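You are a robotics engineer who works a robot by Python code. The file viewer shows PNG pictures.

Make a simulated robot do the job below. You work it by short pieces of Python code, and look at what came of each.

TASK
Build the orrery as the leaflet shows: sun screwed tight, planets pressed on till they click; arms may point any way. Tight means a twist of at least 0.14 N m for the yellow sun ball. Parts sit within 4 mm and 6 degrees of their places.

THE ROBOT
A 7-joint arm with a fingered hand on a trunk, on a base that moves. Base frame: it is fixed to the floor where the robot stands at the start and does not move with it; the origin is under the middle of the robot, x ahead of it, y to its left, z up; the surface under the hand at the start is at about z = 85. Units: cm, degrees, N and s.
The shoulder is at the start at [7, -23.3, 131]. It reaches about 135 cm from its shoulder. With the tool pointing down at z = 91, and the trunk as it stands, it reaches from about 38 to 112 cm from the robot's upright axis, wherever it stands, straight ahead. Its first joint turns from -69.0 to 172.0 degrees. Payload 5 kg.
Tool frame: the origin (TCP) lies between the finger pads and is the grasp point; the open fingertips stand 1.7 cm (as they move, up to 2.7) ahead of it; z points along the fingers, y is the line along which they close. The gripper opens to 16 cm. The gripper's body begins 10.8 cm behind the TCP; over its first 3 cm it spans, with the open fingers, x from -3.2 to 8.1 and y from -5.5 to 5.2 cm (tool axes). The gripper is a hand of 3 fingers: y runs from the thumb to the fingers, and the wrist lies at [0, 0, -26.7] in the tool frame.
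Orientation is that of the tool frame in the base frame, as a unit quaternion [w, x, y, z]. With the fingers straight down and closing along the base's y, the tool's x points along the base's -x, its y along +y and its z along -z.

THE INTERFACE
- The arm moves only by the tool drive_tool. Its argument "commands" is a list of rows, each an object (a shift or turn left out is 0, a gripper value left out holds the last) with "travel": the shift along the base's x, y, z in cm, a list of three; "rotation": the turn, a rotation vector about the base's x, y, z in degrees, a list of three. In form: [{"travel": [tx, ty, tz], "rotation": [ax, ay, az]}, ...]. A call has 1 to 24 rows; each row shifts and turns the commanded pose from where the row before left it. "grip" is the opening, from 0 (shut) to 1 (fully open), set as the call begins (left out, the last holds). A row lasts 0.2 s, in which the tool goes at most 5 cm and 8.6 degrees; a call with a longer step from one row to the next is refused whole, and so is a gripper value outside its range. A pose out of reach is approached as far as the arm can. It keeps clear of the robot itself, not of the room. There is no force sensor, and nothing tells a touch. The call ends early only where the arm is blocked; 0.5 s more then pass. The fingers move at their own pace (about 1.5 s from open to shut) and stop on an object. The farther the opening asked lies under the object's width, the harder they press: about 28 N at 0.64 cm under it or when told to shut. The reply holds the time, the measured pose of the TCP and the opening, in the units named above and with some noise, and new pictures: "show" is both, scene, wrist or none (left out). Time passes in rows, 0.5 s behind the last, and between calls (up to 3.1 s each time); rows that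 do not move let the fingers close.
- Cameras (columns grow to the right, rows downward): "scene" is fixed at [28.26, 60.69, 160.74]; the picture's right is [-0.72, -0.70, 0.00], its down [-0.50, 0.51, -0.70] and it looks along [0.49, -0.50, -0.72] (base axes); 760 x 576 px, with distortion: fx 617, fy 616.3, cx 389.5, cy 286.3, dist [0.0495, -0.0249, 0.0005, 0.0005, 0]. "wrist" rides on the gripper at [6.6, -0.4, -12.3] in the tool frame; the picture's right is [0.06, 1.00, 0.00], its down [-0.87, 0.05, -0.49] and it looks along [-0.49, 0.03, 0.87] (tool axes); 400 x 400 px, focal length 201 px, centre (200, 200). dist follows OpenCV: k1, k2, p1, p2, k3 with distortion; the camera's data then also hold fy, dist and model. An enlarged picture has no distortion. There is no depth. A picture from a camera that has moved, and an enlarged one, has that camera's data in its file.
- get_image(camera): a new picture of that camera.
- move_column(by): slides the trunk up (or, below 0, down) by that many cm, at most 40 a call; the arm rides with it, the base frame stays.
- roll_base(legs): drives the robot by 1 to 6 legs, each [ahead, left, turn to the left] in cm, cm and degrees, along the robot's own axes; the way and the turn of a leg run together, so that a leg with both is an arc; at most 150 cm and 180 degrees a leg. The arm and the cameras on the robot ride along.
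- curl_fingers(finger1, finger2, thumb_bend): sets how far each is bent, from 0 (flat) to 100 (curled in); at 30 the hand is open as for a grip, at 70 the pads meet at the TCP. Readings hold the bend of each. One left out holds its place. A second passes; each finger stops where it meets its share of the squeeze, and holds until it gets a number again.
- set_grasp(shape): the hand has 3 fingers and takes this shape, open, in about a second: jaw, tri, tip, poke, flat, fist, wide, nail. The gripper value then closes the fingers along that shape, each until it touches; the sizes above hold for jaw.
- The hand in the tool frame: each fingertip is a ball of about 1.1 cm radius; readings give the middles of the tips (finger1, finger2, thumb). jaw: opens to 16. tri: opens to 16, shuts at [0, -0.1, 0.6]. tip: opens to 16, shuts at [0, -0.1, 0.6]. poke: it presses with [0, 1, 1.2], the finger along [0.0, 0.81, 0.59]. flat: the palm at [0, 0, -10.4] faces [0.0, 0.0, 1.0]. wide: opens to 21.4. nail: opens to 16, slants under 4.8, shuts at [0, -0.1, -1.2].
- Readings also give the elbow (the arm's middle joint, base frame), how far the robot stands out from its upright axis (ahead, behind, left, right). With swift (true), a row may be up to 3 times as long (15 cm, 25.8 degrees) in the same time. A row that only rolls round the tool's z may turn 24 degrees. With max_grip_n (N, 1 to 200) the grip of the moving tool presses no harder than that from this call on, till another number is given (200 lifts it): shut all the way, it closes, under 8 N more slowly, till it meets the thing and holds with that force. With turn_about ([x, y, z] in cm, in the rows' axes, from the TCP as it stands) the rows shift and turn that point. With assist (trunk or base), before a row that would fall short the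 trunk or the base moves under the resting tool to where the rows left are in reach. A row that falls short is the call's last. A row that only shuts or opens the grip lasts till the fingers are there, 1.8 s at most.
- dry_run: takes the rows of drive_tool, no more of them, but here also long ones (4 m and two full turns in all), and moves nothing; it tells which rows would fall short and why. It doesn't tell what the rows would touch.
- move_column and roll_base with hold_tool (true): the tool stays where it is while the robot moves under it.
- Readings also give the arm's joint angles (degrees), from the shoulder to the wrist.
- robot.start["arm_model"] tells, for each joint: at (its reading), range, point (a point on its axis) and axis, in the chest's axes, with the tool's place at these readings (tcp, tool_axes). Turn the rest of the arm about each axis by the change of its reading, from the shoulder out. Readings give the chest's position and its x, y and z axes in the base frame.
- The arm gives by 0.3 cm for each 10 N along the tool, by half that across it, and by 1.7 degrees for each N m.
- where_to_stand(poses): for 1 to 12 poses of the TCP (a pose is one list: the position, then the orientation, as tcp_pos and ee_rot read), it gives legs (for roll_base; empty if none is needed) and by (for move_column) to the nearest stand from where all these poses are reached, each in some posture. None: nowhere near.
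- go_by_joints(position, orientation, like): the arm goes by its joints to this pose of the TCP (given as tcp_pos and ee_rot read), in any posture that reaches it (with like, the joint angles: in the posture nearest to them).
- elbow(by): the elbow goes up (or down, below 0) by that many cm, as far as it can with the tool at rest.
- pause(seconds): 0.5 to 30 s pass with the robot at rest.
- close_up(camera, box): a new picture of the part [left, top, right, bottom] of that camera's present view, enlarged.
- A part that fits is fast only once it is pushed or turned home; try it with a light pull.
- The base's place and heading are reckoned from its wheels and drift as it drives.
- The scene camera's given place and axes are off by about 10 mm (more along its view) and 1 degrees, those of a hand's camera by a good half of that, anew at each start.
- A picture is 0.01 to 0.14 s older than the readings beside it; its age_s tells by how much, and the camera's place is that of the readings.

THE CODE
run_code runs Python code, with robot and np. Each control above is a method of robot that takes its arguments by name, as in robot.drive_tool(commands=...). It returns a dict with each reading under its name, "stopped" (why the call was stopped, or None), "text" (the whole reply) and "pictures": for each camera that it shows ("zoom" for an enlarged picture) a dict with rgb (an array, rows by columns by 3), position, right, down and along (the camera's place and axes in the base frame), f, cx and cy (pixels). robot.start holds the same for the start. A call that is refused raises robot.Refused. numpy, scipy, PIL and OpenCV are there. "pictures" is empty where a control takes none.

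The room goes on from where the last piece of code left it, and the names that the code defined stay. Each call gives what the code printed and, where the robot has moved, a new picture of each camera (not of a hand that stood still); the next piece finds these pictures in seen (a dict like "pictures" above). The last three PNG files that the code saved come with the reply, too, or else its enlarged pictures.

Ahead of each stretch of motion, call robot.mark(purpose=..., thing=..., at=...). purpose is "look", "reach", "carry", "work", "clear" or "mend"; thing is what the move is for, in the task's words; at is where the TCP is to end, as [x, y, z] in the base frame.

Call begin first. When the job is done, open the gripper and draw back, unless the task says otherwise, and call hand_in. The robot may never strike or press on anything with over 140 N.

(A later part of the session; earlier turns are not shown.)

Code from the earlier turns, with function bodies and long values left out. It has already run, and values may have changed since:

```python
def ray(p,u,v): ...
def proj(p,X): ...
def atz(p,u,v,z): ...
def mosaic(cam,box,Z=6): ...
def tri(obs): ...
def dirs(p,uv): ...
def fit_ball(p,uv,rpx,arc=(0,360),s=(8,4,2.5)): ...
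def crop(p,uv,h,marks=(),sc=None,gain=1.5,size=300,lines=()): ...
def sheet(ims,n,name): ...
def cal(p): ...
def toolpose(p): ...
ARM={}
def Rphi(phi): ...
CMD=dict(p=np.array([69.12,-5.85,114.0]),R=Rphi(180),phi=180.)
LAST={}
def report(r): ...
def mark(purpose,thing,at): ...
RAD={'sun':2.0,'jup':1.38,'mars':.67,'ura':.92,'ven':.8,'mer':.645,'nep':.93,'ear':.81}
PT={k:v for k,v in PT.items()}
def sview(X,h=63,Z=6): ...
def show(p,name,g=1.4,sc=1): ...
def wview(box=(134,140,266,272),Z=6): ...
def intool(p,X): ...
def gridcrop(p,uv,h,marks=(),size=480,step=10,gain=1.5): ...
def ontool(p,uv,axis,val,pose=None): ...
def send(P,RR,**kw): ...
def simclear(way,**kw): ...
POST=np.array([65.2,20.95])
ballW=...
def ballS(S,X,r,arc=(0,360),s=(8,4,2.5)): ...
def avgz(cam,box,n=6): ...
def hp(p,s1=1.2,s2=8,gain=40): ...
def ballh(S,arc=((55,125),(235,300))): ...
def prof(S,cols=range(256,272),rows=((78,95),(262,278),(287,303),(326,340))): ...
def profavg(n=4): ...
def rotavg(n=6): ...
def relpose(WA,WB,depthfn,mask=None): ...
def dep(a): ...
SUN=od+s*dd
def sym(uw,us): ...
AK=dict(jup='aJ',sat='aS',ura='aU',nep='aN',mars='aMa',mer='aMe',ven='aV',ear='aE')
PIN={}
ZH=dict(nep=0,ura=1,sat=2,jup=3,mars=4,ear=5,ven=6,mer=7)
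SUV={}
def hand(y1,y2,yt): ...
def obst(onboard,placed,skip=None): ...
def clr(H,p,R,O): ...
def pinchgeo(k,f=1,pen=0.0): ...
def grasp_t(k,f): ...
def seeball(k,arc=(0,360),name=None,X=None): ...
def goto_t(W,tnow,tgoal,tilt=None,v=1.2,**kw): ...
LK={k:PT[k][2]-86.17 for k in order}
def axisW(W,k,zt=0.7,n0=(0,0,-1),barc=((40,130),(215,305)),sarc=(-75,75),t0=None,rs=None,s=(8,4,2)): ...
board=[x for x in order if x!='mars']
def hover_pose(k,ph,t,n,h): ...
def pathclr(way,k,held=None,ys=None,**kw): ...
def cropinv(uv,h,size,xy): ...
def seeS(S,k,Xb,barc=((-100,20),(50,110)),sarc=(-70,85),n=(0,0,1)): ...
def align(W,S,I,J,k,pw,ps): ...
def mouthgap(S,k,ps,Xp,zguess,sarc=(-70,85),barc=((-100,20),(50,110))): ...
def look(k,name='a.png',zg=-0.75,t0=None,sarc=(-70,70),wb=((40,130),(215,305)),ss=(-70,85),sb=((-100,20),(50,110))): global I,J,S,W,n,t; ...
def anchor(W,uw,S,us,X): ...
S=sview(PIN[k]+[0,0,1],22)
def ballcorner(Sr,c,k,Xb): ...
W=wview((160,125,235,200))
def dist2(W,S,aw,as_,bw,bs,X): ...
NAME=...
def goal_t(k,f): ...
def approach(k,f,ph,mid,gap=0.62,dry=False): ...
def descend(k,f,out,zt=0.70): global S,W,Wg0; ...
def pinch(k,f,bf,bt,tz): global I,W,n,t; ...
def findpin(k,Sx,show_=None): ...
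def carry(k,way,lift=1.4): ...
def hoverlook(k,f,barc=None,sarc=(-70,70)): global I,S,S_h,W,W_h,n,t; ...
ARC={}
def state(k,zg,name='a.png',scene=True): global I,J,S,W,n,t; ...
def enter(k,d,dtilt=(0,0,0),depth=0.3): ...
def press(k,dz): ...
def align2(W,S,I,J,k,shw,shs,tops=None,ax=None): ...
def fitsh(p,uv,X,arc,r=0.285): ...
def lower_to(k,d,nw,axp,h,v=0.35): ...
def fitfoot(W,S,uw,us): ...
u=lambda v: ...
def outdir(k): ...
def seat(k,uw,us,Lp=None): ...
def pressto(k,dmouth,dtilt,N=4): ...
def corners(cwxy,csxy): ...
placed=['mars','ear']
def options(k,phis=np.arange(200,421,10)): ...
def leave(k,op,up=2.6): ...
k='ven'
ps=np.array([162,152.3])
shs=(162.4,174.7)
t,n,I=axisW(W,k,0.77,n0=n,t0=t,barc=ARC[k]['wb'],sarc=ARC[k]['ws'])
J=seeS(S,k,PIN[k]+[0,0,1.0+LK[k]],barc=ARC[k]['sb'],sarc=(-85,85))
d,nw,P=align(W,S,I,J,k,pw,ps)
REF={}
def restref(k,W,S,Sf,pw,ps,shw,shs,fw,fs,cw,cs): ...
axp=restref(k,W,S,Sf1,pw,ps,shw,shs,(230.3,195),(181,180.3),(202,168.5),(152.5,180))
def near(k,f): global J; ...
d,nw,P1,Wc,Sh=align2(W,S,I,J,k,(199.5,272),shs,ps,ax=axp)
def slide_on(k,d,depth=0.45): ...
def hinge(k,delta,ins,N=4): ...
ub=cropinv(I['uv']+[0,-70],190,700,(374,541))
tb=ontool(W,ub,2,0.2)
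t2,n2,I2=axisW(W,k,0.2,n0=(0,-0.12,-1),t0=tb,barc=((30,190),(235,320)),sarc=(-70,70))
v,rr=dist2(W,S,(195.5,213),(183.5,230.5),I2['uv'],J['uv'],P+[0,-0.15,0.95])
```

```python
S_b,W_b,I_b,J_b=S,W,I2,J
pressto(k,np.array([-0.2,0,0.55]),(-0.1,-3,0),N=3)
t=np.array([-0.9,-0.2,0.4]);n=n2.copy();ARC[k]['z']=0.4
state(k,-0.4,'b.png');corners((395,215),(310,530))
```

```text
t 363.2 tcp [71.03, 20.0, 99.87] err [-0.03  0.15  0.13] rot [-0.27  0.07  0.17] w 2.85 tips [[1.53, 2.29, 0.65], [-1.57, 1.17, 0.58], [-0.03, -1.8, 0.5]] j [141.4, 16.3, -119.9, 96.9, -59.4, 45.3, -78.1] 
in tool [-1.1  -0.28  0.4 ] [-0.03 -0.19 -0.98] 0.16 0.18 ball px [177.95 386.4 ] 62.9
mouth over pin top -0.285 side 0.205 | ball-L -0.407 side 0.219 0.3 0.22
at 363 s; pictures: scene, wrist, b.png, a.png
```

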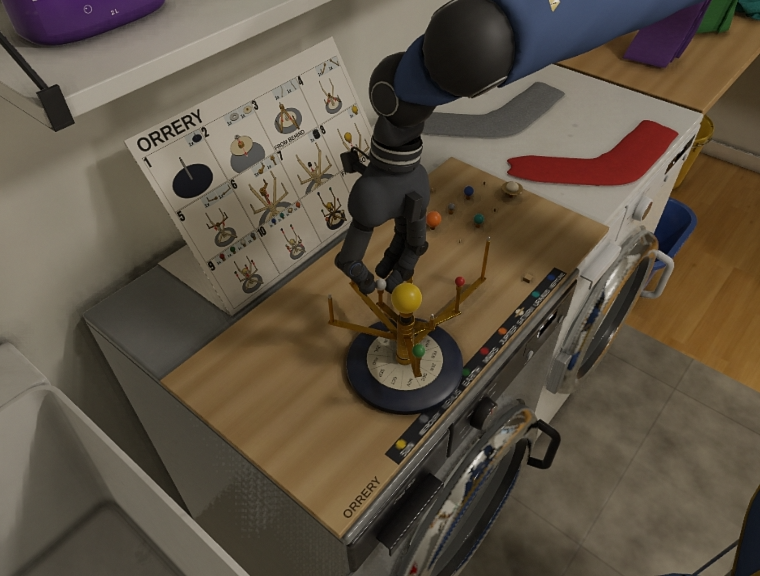

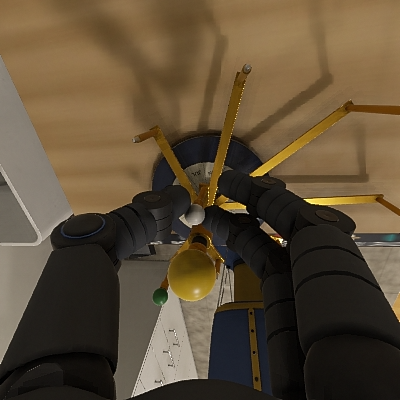

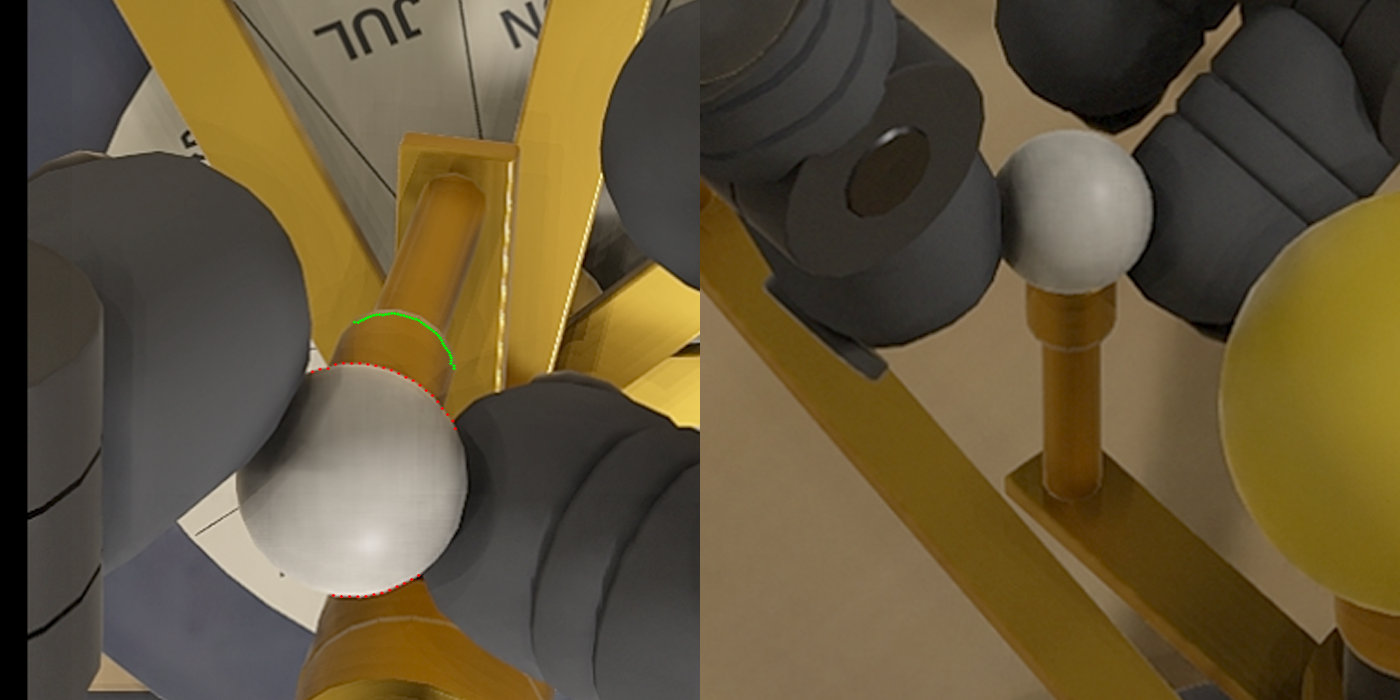

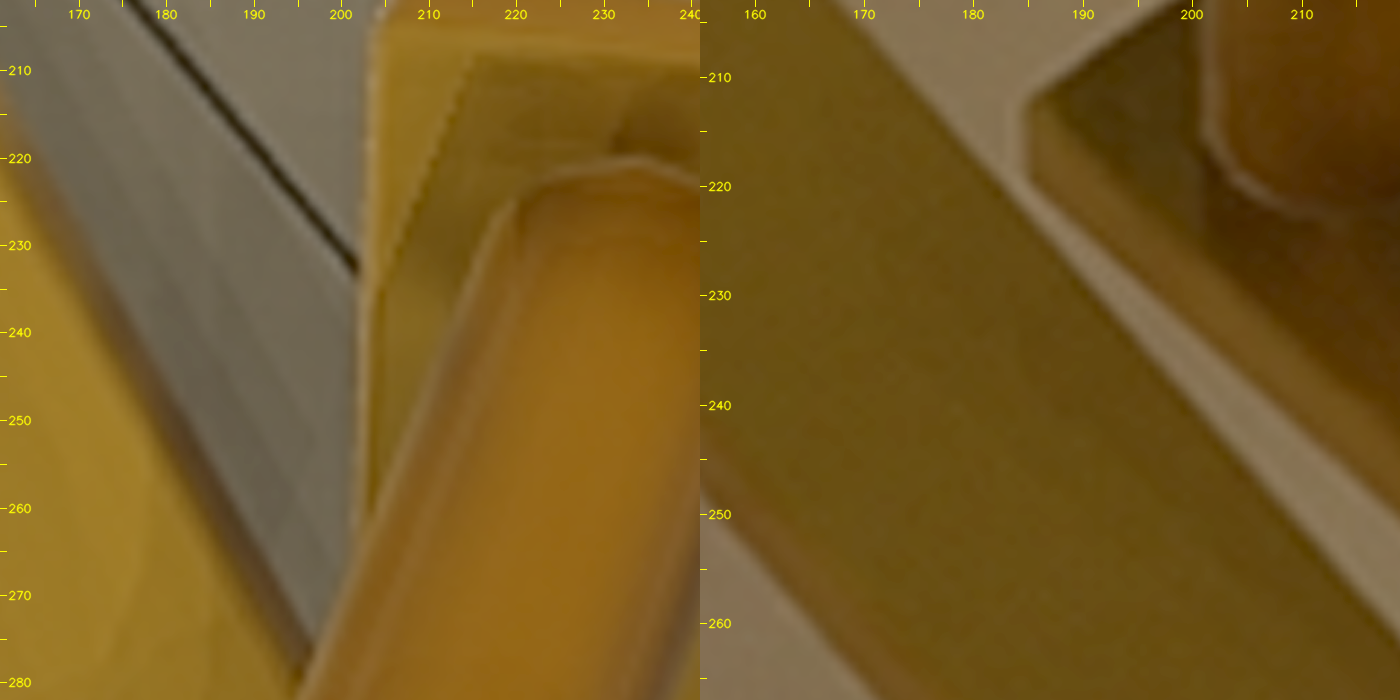

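```python
v,rr=dist2(W,S,(203.7,205.7),(184.8,212.3),I['uv'],J['uv'],P+[-0.2,-0.15,1.4]);print('gap',np.linalg.norm(v)-REF[k]['D'],rr)
placed.append('ven')
tg,yf=goal_t('mer',2);leave('ven',round((2*(yf+0.62)-2.2)/16,3),up=3.0)
k='mer';f=2;ph=271;p=CMD['p'].copy()
out=approach(k,f,ph,[(p+[1.5,-2,1.8],345,CMD['tilt']*0.7),([78,5,103.5],305,[0,0,0]),([82.5,-8.5,98],275)])
```

```text
gap 0.0410384394651242 0.003
t 364.6 tcp [71.09, 20.08, 102.86] err [0.03 0.23 0.12] rot [-0.15  0.06  0.17] w 2.04 tips [[1.57, 2.13, 0.62], [-1.54, 1.97, 0.66], [0.03, -2.24, 0.52]] j [143.6, 15.5, -120.6, 94.7, -60.1, 48.5, -79.6] 
clearance [2.2 3.  4.4 5.4 4.5 4.5 4.6 4.7 5.8 7.9 6.9 5.  3.2 2.2]
shelf room min 5.62 end 8.87 [ 138.   34. -133.   96.  -75.   36.  -26.]
t 367.9 tcp [83.38, -11.17, 90.5] err [0.17 0.34 0.15] rot [-0.06  0.19 -0.35] w 2.04 tips [[1.57, 2.13, 0.62], [-1.54, 1.97, 0.66], [0.03, -2.24, 0.52]] j [139.1, 32.9, -134.0, 96.0, -73.6, 37.4, -25.0] 
mer in tool by z [-0.83  0.13  2.81] by size [-0.73  0.12  2.62] e 0.2
at 368 s; pictures: scene, wrist, a.png
```

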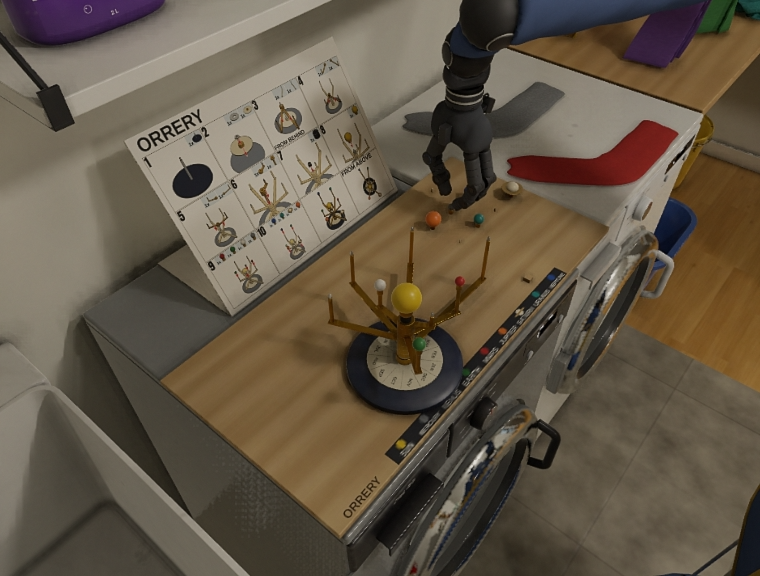

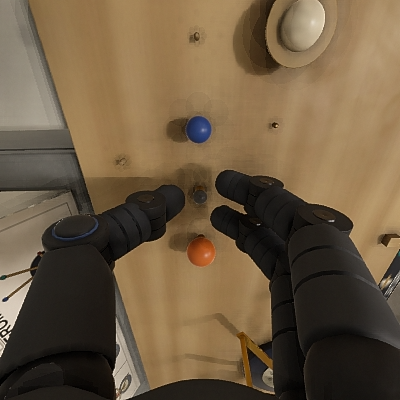

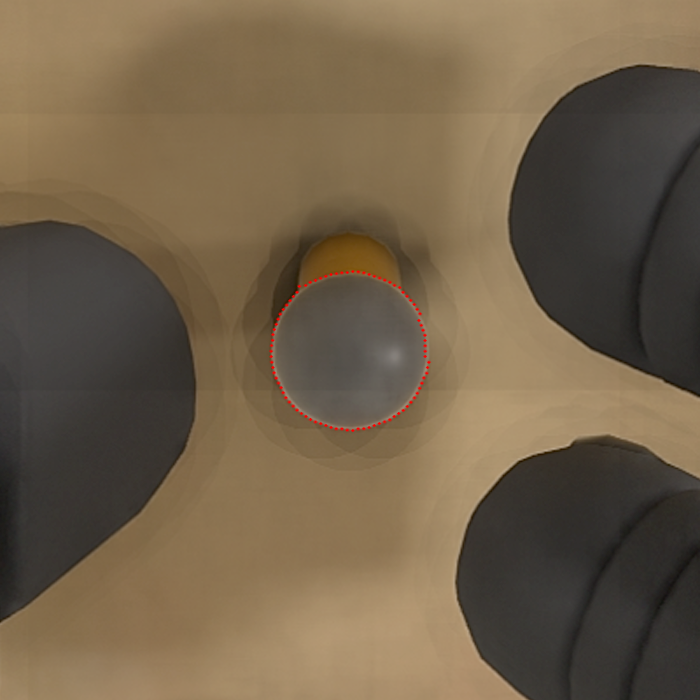

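```python
tz=descend(k,f,out,zt=0.76)
def tipgaps(W,k,f,tz):
    o,R=toolpose(W);ft=np.array(LAST['fingertips']);out=[]
    ub,ab,Eb,eb=fit_ball(W,proj(W,o+R@tz)[0],RAD[k]*W['f']/((o+R@tz-W['position'])@W['along']),s=(8,4,2.5));db=dirs(W,ub)[0]
    Es=[Eb]
    for X,r,arc in((ft[2],1.17,(-70,40)),(ft[f-1],1.02,(130,260))):
        Xw=o+R@X;uu,aa,E,e=fit_ball(W,proj(W,Xw)[0],r*W['f']/((Xw-W['position'])@W['along']),arc=arc,s=(12,5,2.5));Es.append(E)
        g=np.arccos(np.clip(dirs(W,E)@db,-1,1)).min()-ab;out.append(g*np.linalg.norm(o+R@tz-W['position']))
    print('gaps thumb %.2f finger %.2f'%tuple(out));return out,Es,ub
Wg=wview((150,165,250,240));g,Es,ub=tipgaps(Wg,k,f,tz);sheet([crop(Wg,ub,230,Es,size=700)],1,'b.png')
```

```text
move [-0.17 -0.04 -2.03]
t 368.9 tcp [83.15, -11.22, 88.31] err [ 0.11  0.33 -0.01] rot [-0.06  0.19 -0.35] w 2.04 tips [[1.57, 2.13, 0.62], [-1.54, 1.97, 0.66], [0.03, -2.24, 0.52]] j [137.9, 33.7, -133.7, 97.3, -72.7, 35.7, -23.8] 
mer in tool by z [-0.86 -0.05  0.9 ] by size [-0.7  -0.06  0.63] e 0.14
goal [-0.84 -0.05  0.76]
gaps thumb 0.41 finger 0.43
at 369 s; pictures: scene, wrist, a.png, b.png
```

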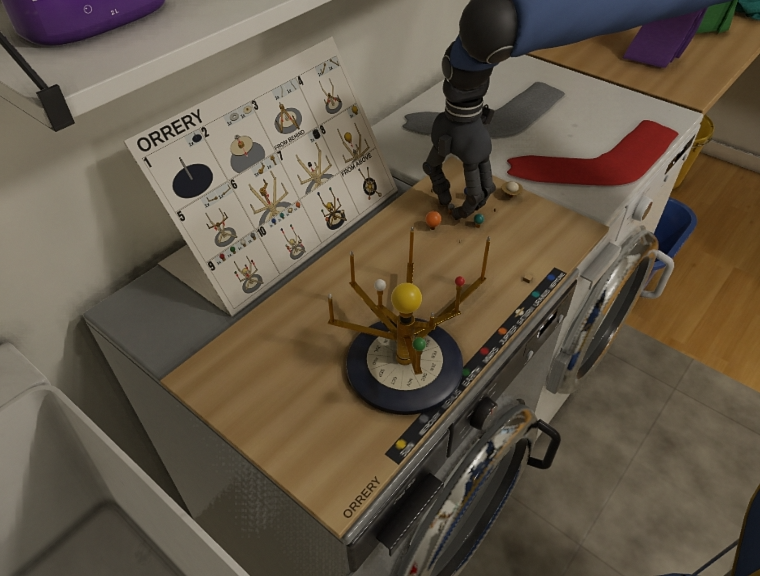

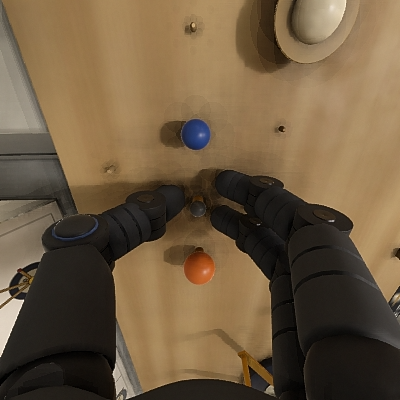

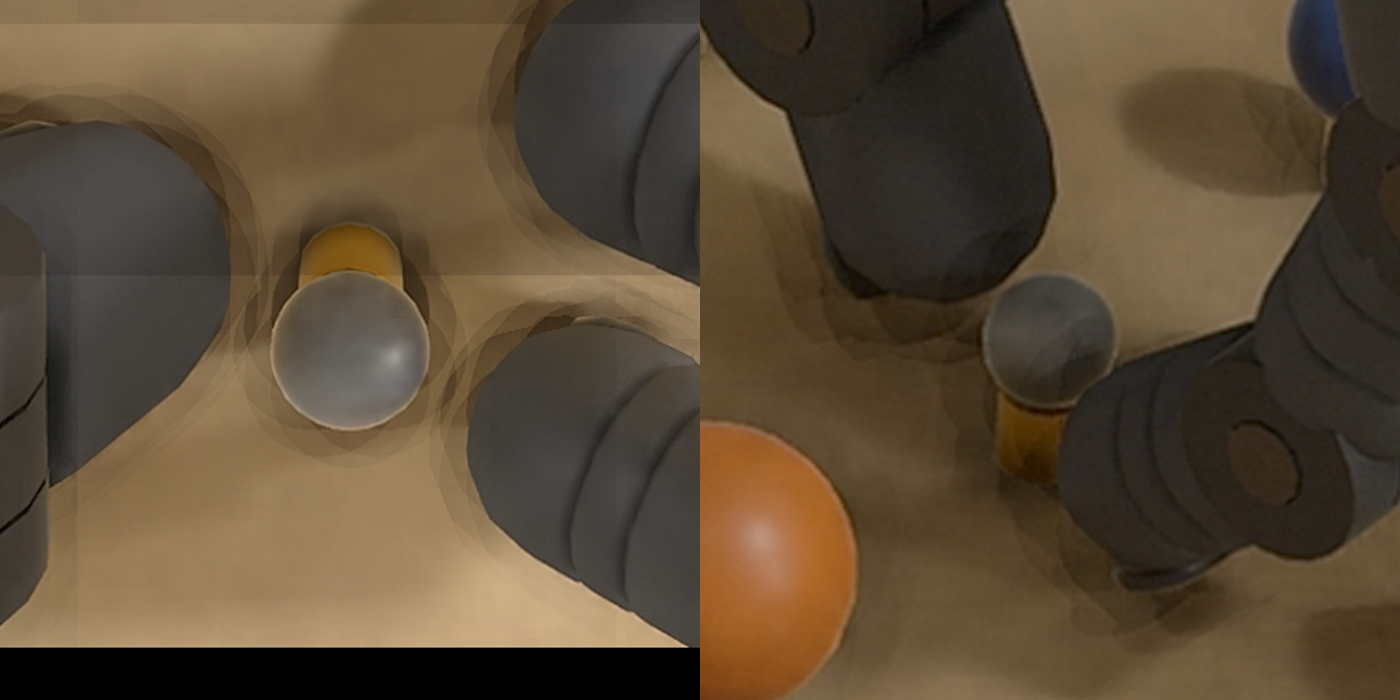

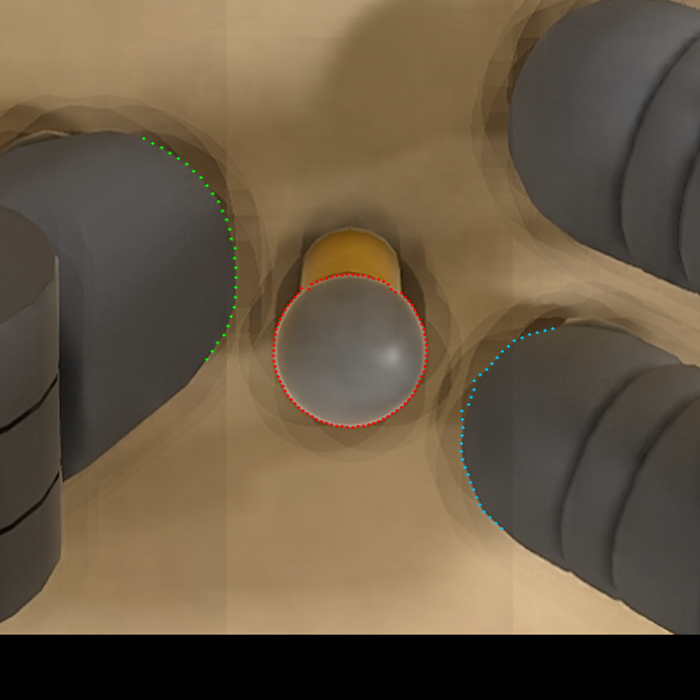

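```python
def pinch(k,f,bf,bt,tz):
    global W,t,n,I
    r=robot.curl_fingers(**{'finger%d'%f:round(bf,2),'thumb_bend':round(bt,2)});report(r);print(r['bend'])
    W=wview((170,155,235,221) if f==1 else (165,175,232,241));zt=float(tz[2]);wb=((40,130),(215,305)) if f==1 else ((55,150),(255,335))
    t0,n0,I0=axisW(Wg0,k,zt,t0=tz,barc=(0,360));print('before',t0,n0)
    t,n,I=axisW(W,k,zt,t0=tz,barc=wb,sarc=(-65,50));n1=n0+(t-t0)/LK[k]
    t,n,I=axisW(W,k,zt,t0=t,n0=n1,barc=wb,sarc=(-65,50));print('after',t,n,I['e'],I['es'])
    sheet([crop(W,I['uv'],130,[I['E'],I['Es']],size=600)],1,'a.png')
tg,yf=goal_t(k,f);b0=70-40*round((2*(yf+0.62)-2.2)/16,3);print(b0)
tz=np.array([-0.81,-0.05,0.81]);pinch(k,f,b0+0.75/0.197,b0+0.73/0.205,tz)
```

```text
64.92
t 369.7 tcp [83.14, -11.21, 88.32] err [ 0.1   0.34 -0.  ] rot [ 0.02  0.27 -0.35] w 2.53 tips [[1.57, 2.13, 0.62], [-1.44, 1.51, 0.66], [-0.02, -1.51, 0.45]] j [137.9, 33.7, -133.7, 97.3, -72.7, 35.8, -23.8] 
[65.0, 68.0, 67.0]
before [-0.81 -0.05  0.81] [ 0.03 -0.   -1.  ]
after [-0.8  -0.03  0.81] [ 0.02  0.   -1.  ] 0.25 0.28
at 370 s; pictures: scene, wrist, a.png
```

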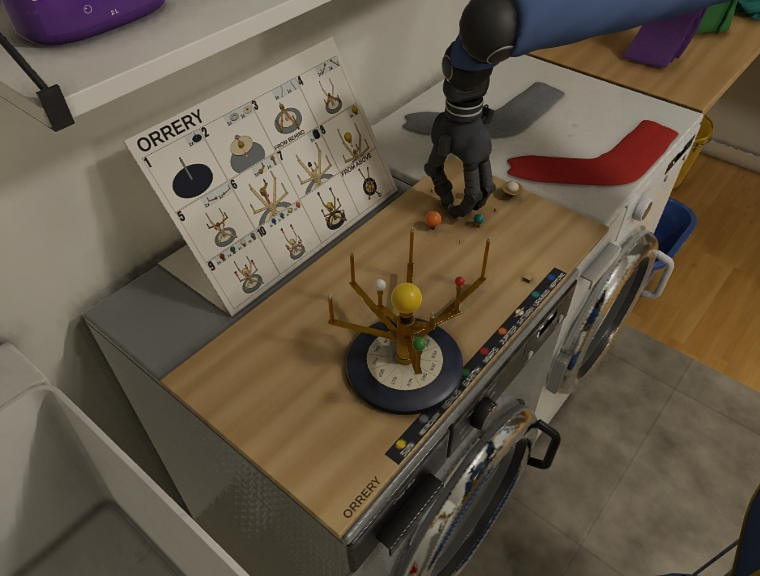

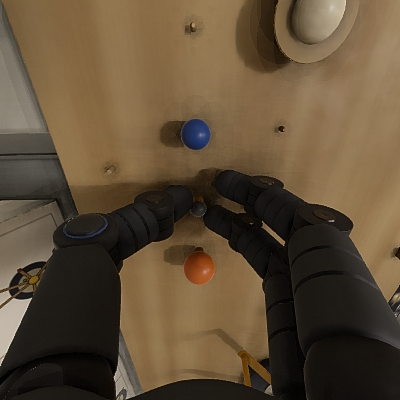

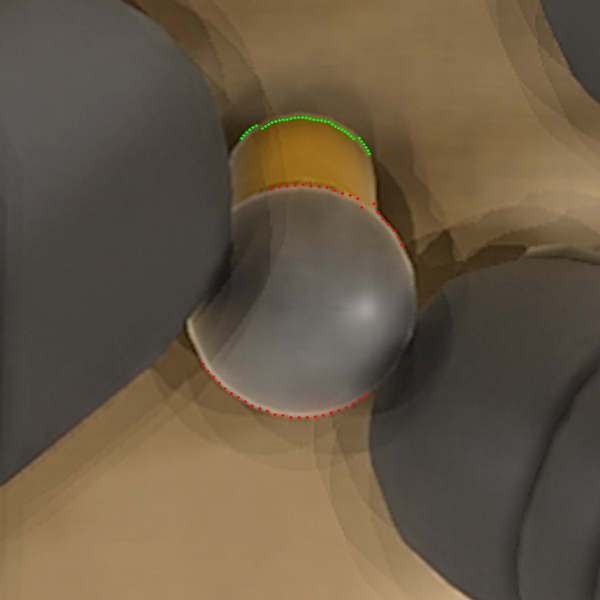

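```python
Sx3=cal(mosaic('scene',[310,210,510,420]));uv,c=findpin('mer',Sx3);print(uv-SUV['mer'],c)
X=atz(Sx3,*uv,98.55);print(X,np.linalg.norm(X[:2]-POST),np.degrees(np.arctan2(*(X[:2]-POST)[::-1]))%360);PIN['mer']=X
board.remove('mer');ft=LAST['fingertips'];H=hand(ft[0][1],ft[1][1],ft[2][1]);O=obst(board,placed,k)
for ph in range(205,256,5):
    C=X+[0,0,LK[k]-0.74];print(ph,[round(clr(H,C-Rphi(ph)@t+[0,0,dz],Rphi(ph),O),2) for dz in(-0.5,0,0.7,1.5,2.5,3.5)])
Sm_rest=sview(X+[0,0,1],26);Sm_f=sview(X-[0,0,1.2],30)
sheet([gridcrop(Sm_rest,proj(Sm_rest,X-[0,0,0.4])[0],35,size=700,step=5),gridcrop(Sm_f,proj(Sm_f,X-[0,0,2.3])[0],45,size=700,step=5)],2,'a.png')
```

```text
[ 1. -5.] 0.9841640591621399
[62.37 18.84 98.55] 3.526810679306079 216.6984020911503
205 [0.33, 0.13, -0.1, -0.18, 0.03, 0.51]
210 [0.49, 0.27, 0.04, -0.03, 0.16, 0.63]
215 [0.64, 0.41, 0.19, 0.12, 0.3, 0.75]
220 [0.76, 0.54, 0.33, 0.26, 0.44, 0.88]
225 [0.89, 0.68, 0.47, 0.41, 0.58, 1.0]
230 [1.02, 0.81, 0.61, 0.55, 0.72, 1.12]
235 [0.86, 0.9, 0.75, 0.69, 0.85, 1.24]
240 [0.64, 0.69, 0.86, 0.83, 0.98, 1.36]
245 [0.42, 0.47, 0.65, 0.74, 0.91, 1.31]
250 [0.2, 0.25, 0.44, 0.6, 0.79, 1.2]
255 [-0.03, 0.02, 0.22, 0.46, 0.66, 1.08]
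at 370 s; pictures: a.png
```

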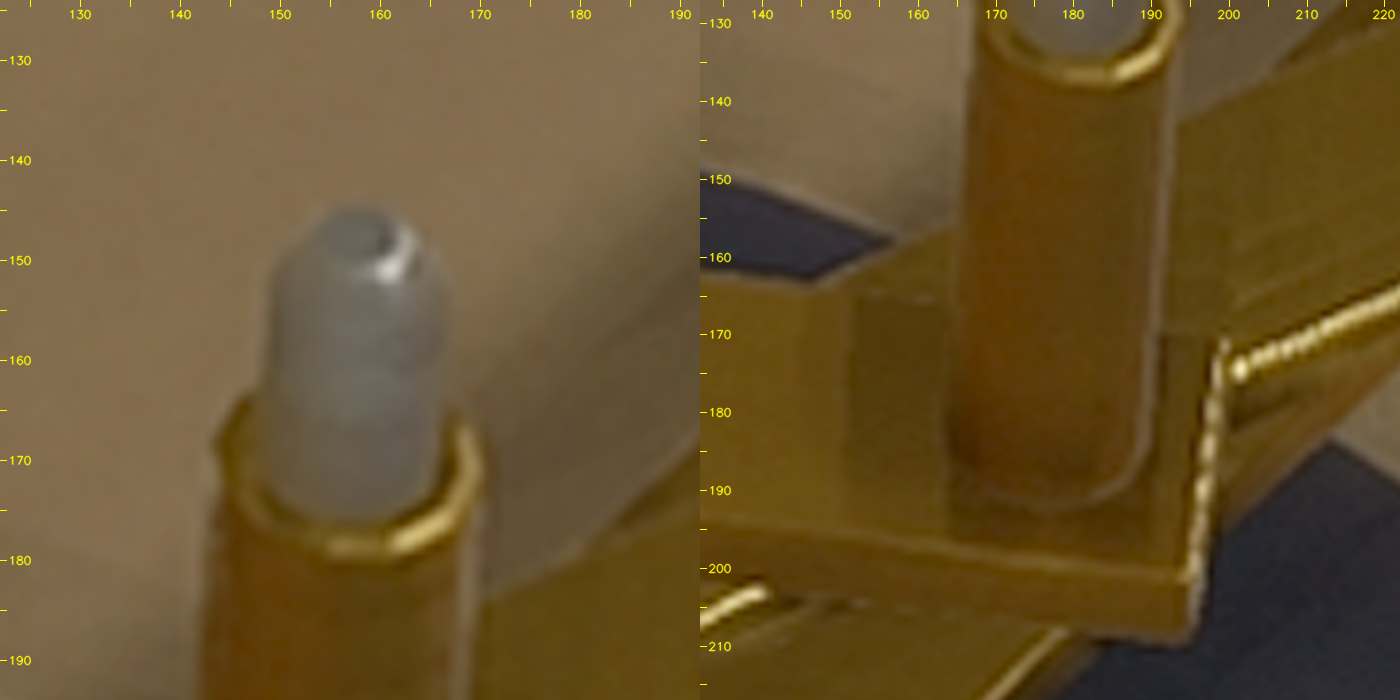

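```python
ph=237;nn=np.array([0.0,0.0,-1.])
hv,tl=hover_pose(k,ph,t,nn,0.75);print(hv,tl);p=CMD['p'].copy();tl0=CMD['tilt'].copy();eo=outdir(k)
way=[(p+[0,0,4],270,tl0),(p+[-2,2,10],266,tl0),([71,4,104.5],250,tl),(hv+eo*1.3+[0,0,3.4],238,tl),(hv+eo*0.35+[0,0,1.5],ph,tl),(hv,ph,tl)]
c=pathclr(way,k,t,v=3.5,rnd=2.0);simclear(way,v=4,rnd=2.0)
if c>0.55:
    r=carry(k,way)
    pw0,ps0=hoverlook(k,f,barc=((55,150),(255,335)),sarc=(-70,50));print(pw0,ps0)
```

```text
[ 61.8   17.75 101.39] [-0.1  -0.35  0.  ]
clearance [1.2 2.7 4.5 6.2 7.8 6.9 5.8 4.9 4.9 5.8 4.4 3.5 3.1 2.6 1.2 0.7]
shelf room min 7.04 end 24.48 [ 140.   16. -108.  102.  -77.   46.   39.]
t 373.2 tcp [61.81, 17.98, 101.42] err [0.01 0.23 0.03] rot [ 0.01  0.04 -0.03] w 2.52 tips [[1.57, 2.13, 0.62], [-1.5, 1.42, 0.76], [-0.02, -1.51, 0.45]] j [145.2, 14.3, -115.0, 103.2, -68.9, 49.1, 42.2] 
[-0.79 -0.06  0.81] [-0.    0.04 -1.  ] 0.37 0.38
[193.7  267.89] [158.58 147.47]
at 373 s; pictures: scene, wrist, a.png
```

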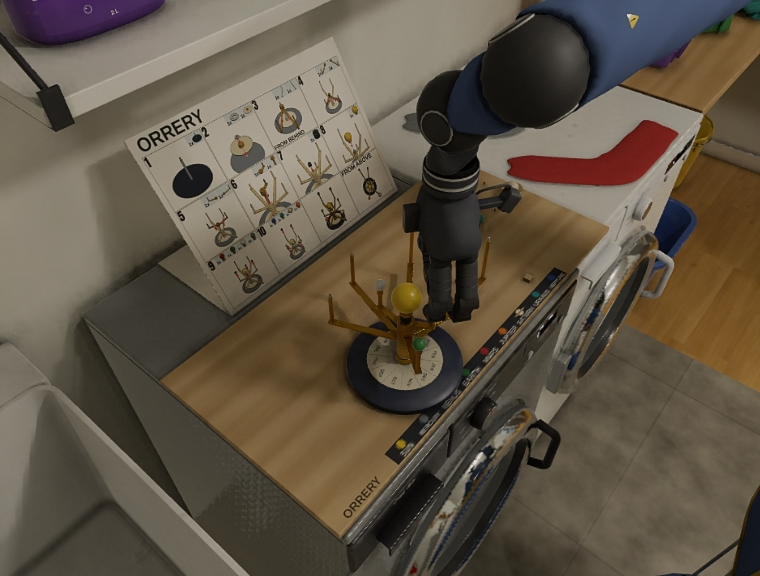

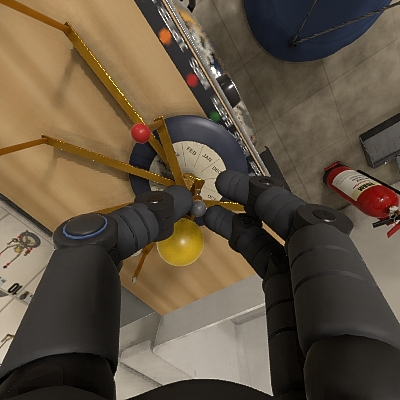

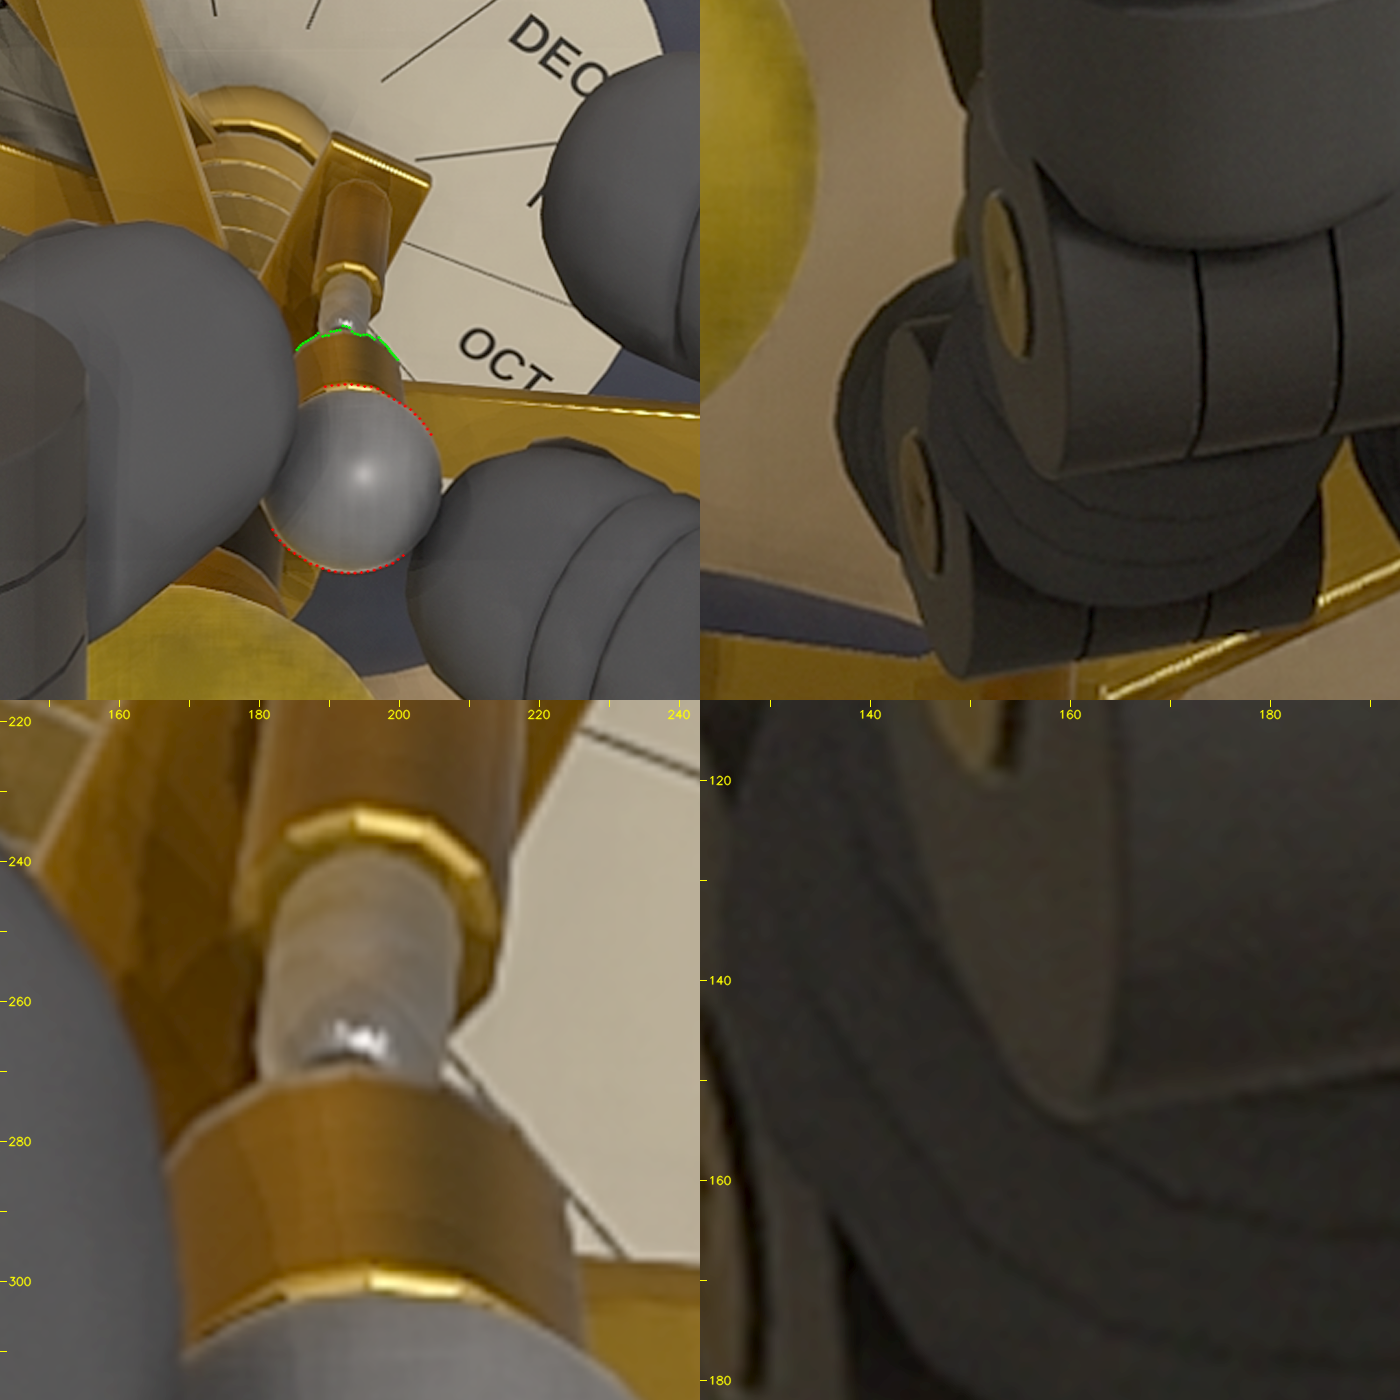

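```python
import inspect
print(k,f,t,n,CMD)
pw0,ps0=hoverlook(k,f,barc=((55,150),(255,335)),sarc=(-70,50))
print(pw0,ps0,I['uv'],I['uvm'])
S2=sview(PIN[k]+[0,0,0],60);show(S2,'b.png') if False else None
sheet([crop(S2,proj(S2,PIN[k])[0],S2['rgb'].shape[0]//2-5,size=700),crop(Sm_rest,(157.7,147.5),130,size=700)],2,'b.png')
```

```text
mer 2 [-0.79 -0.06  0.81] [-0.    0.04 -1.  ] {'p': array([ 61.8 ,  17.75, 101.39]), 'R': array([[-0.54, -0.84,  0.01],
       [-0.84,  0.54, -0.  ],
       [-0.  , -0.01, -1.  ]]), 'phi': np.float64(237.0), 'tilt': array([-0.1 , -0.35,  0.  ])}
[-0.79 -0.06  0.81] [-0.    0.04 -1.  ] 0.35 0.38
[193.69 267.87] [158.58 147.47] [197.02 350.25] [193.07 297.34]
at 373 s; pictures: a.png, b.png
```

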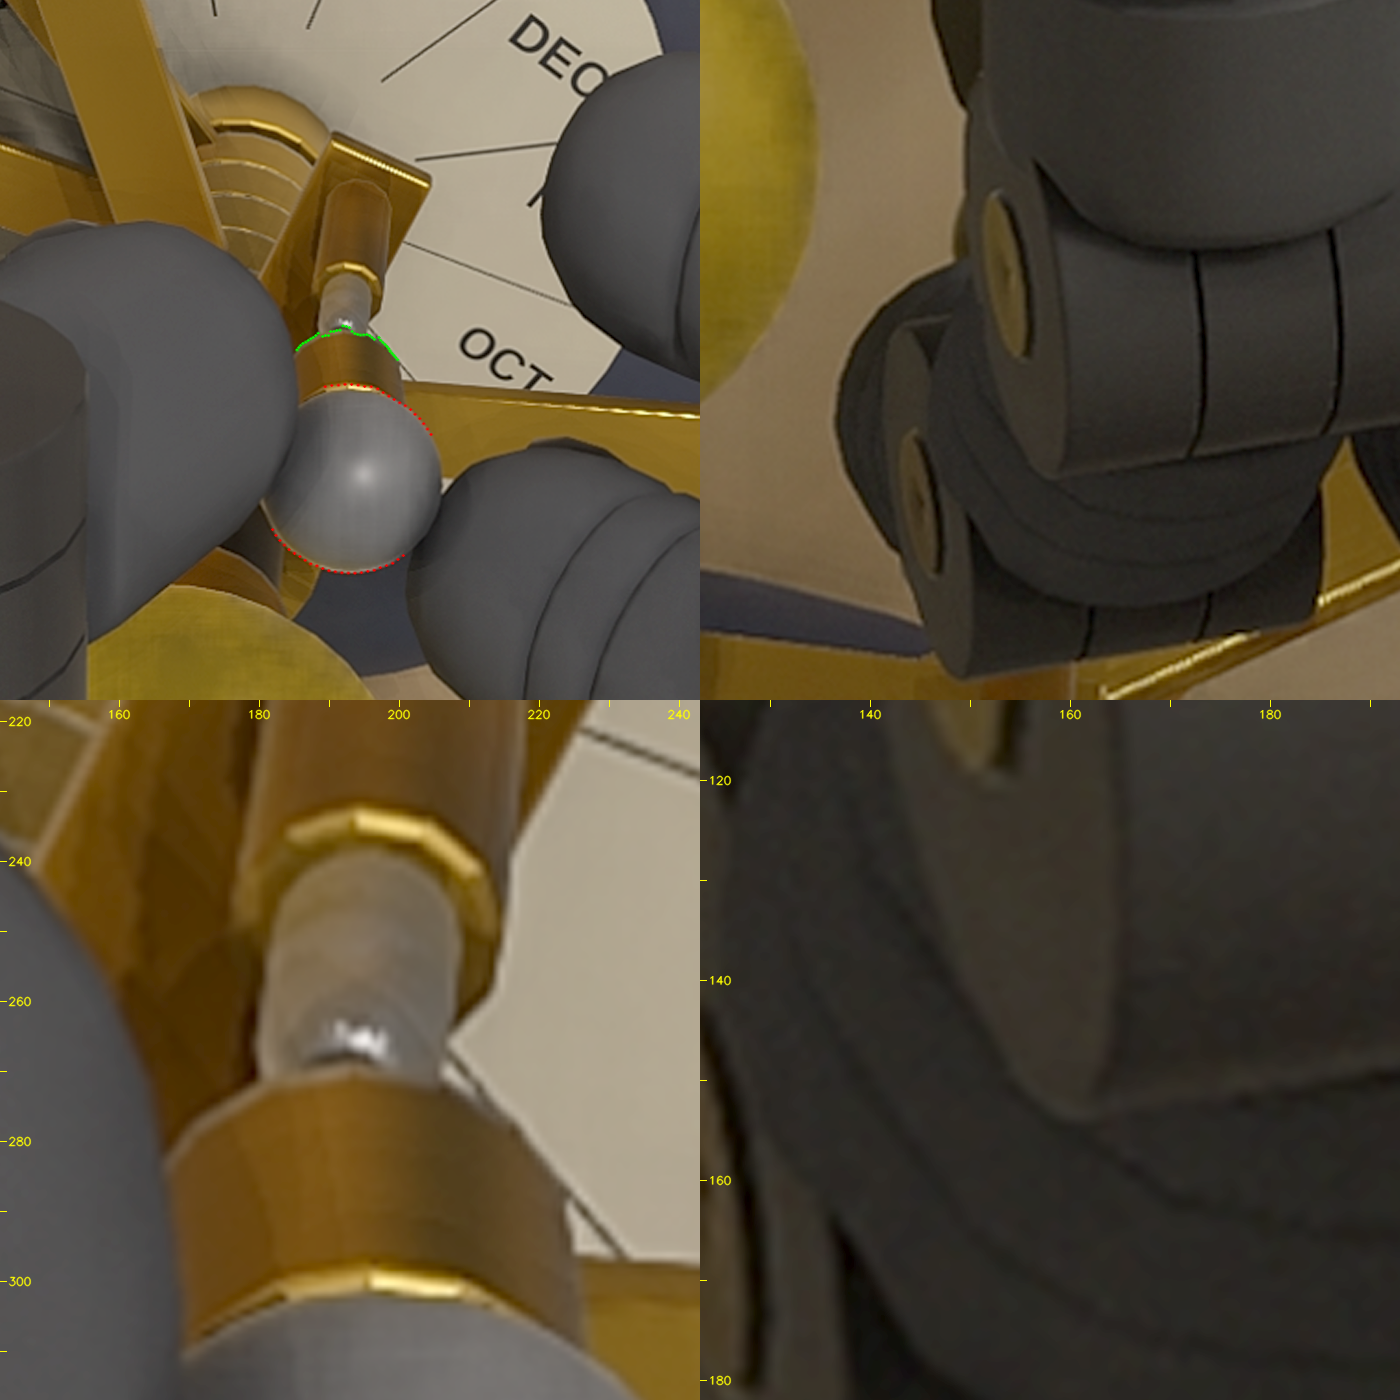

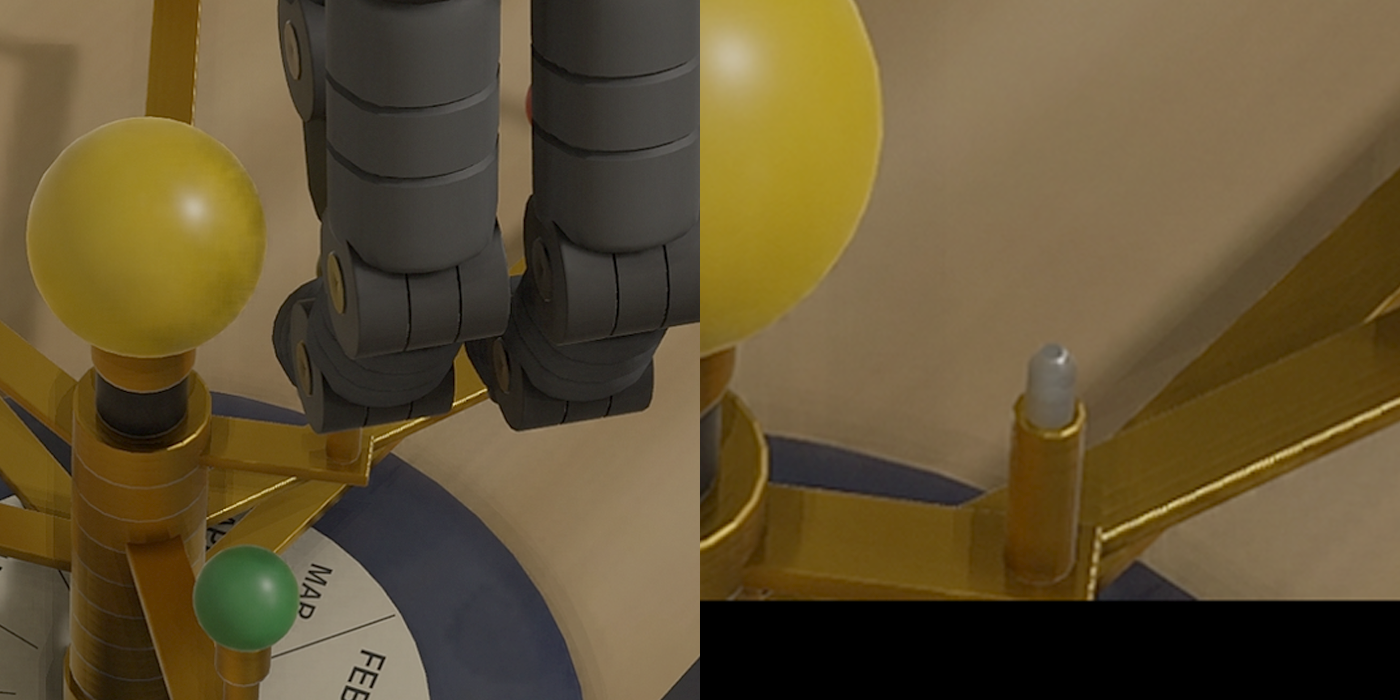

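```python
Wf=wview((60,60,340,340),4)
Sx=cal(mosaic('scene',[340,230,500,400]))
print(Wf['rgb'].shape,Sx['rgb'].shape)
sheet([crop(Wf,(560,560),560,size=740),crop(Sx,(480,510),510,size=740)],2,'a.png')
o,R=toolpose(W);print(o,LAST['tcp_pos'],W['position'],W['along'])
tb,uv2,al,E,e=ballW(W,RAD[k],t0=t,arc=((55,150),(255,335)));print('by size',tb,e)
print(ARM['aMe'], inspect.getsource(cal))
```

```text
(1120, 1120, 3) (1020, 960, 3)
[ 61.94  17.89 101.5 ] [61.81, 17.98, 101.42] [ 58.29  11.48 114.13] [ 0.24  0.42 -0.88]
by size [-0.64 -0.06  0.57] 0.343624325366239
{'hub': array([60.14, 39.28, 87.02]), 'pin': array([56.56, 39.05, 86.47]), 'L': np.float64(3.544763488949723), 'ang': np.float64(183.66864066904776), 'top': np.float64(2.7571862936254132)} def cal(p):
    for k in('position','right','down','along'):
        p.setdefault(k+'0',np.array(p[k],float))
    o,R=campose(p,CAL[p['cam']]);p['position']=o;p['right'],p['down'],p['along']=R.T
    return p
at 373 s; pictures: a.png
```

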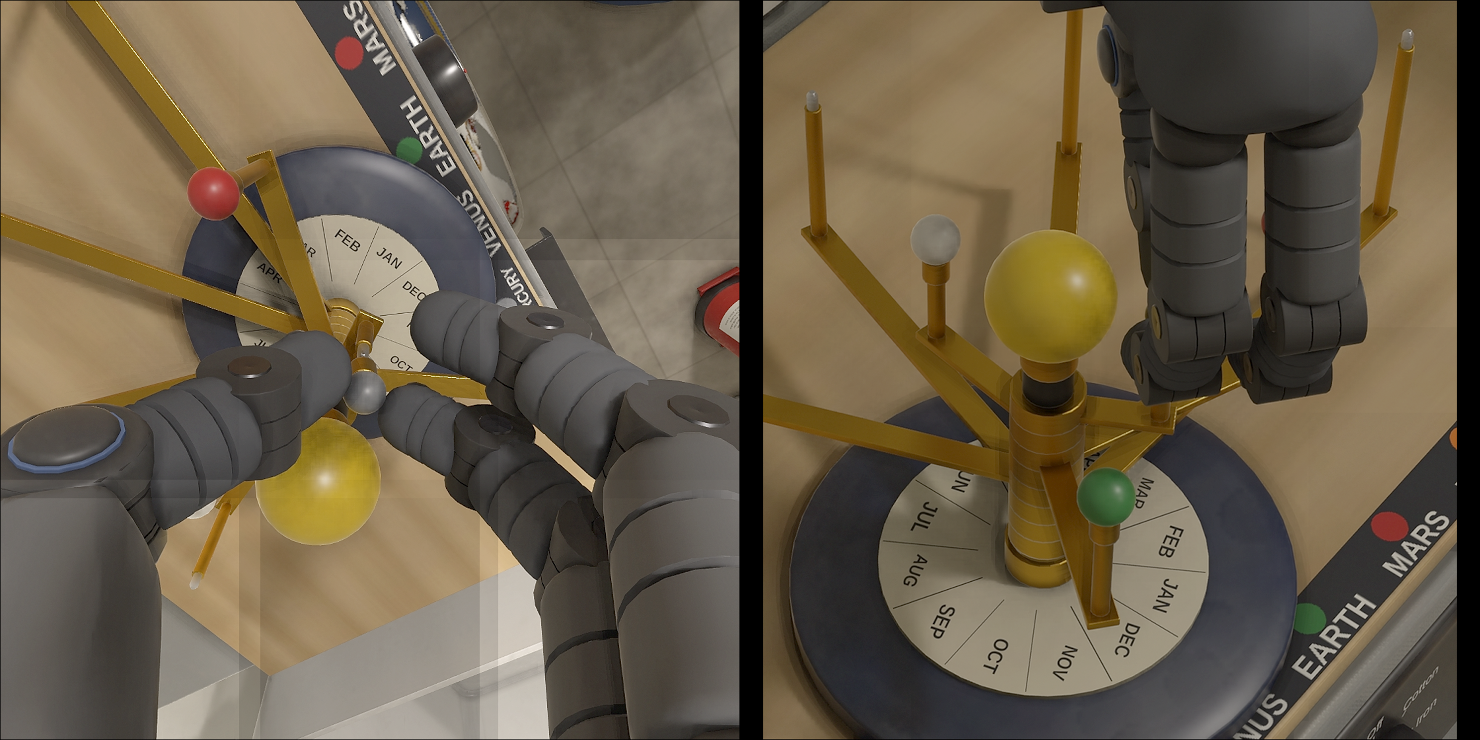

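```python
Ws=wview((150,205,215,275))
us,als,Es_,e=ballS(Ws,SUN+[0,-0.25,0],2.0,arc=(-20,170),s=(20,8,3));print('wrist sun',us,e)
uS,alS,ES_,e=ballS(Sx,SUN,2.0,arc=((-250,60),),s=(10,5,2.5));print('scene sun',uS,e)
a,d=ray(Sx,*uS);Cs=a+d*((SUN-a)@d);rs=np.sin(alS)*np.linalg.norm(Cs-a);print('sun',Cs,rs)
b,e_=ray(Ws,*us);Cw=b+e_*rs/np.sin(als);print('sun from wrist',Cw,'offset',Cs-Cw)
Wc=dict(W);Wc['position']=W['position']+Cs-Cw
Sh,r=tri([(Wc,(195.5,250.5)),(Sm_rest,(156.8,170))]);print('shoulder',Sh,r,'radius',np.linalg.norm(Sh[:2]-np.array(POST)[:2]))
print('in tool',intool(W,Sh-(Cs-Cw)))
print('by z', intool(W,atz(W,195.5,250.5,PIN[k][2]-0.74)))
# ball by size, at the pick and now
for nm,WW in(('pick',Wg0),('now',W)):
    for arc in(((55,150),(255,335)),((55,130),(290,335))):
        tb,uv2,al,E,e=ballW(WW,RAD[k],t0=t,arc=arc);print(nm,tb,al*WW['f'],e)
o,R=toolpose(Wg0);tb,uv2,al,E,e=ballW(Wg0,RAD[k],t0=t);print('pick full',tb,'by z',intool(Wg0,atz(Wg0,*uv2,PT[k][2])))
sheet([crop(Ws,us,200,[Es_],size=500),crop(Sx,uS,130,[ES_],size=500),crop(Wg0,uv2,130,[E],size=500)],3,'a.png')
```

```text
wrist sun [183.48 219.39] 0.17470214461842204
scene sun [398.03 408.55] 0.35393540915750066
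sun [ 65.2   20.94 100.84] 1.9946194739824685
sun from wrist [ 65.24  20.53 100.93] offset [-0.04  0.42 -0.09]
shoulder [62.38 18.86 97.82] [0.014, 0.014] radius 3.5125813699227626
in tool [-0.71 -0.08  3.59]
by z [-0.77 -0.09  3.69]
pick [-0.7  -0.06  0.64] 50.13462491115839 0.13810352147324778
pick [-0.7  -0.06  0.63] 50.154374980203244 0.2504939012668359
now [-0.64 -0.06  0.57] 50.43460883767117 0.343624325366239
now [-0.71 -0.05  0.66] 50.06147564406754 0.09244531690858793
pick full [-0.7  -0.06  0.63] by z [-0.86 -0.05  0.9 ]
at 373 s; pictures: a.png
```

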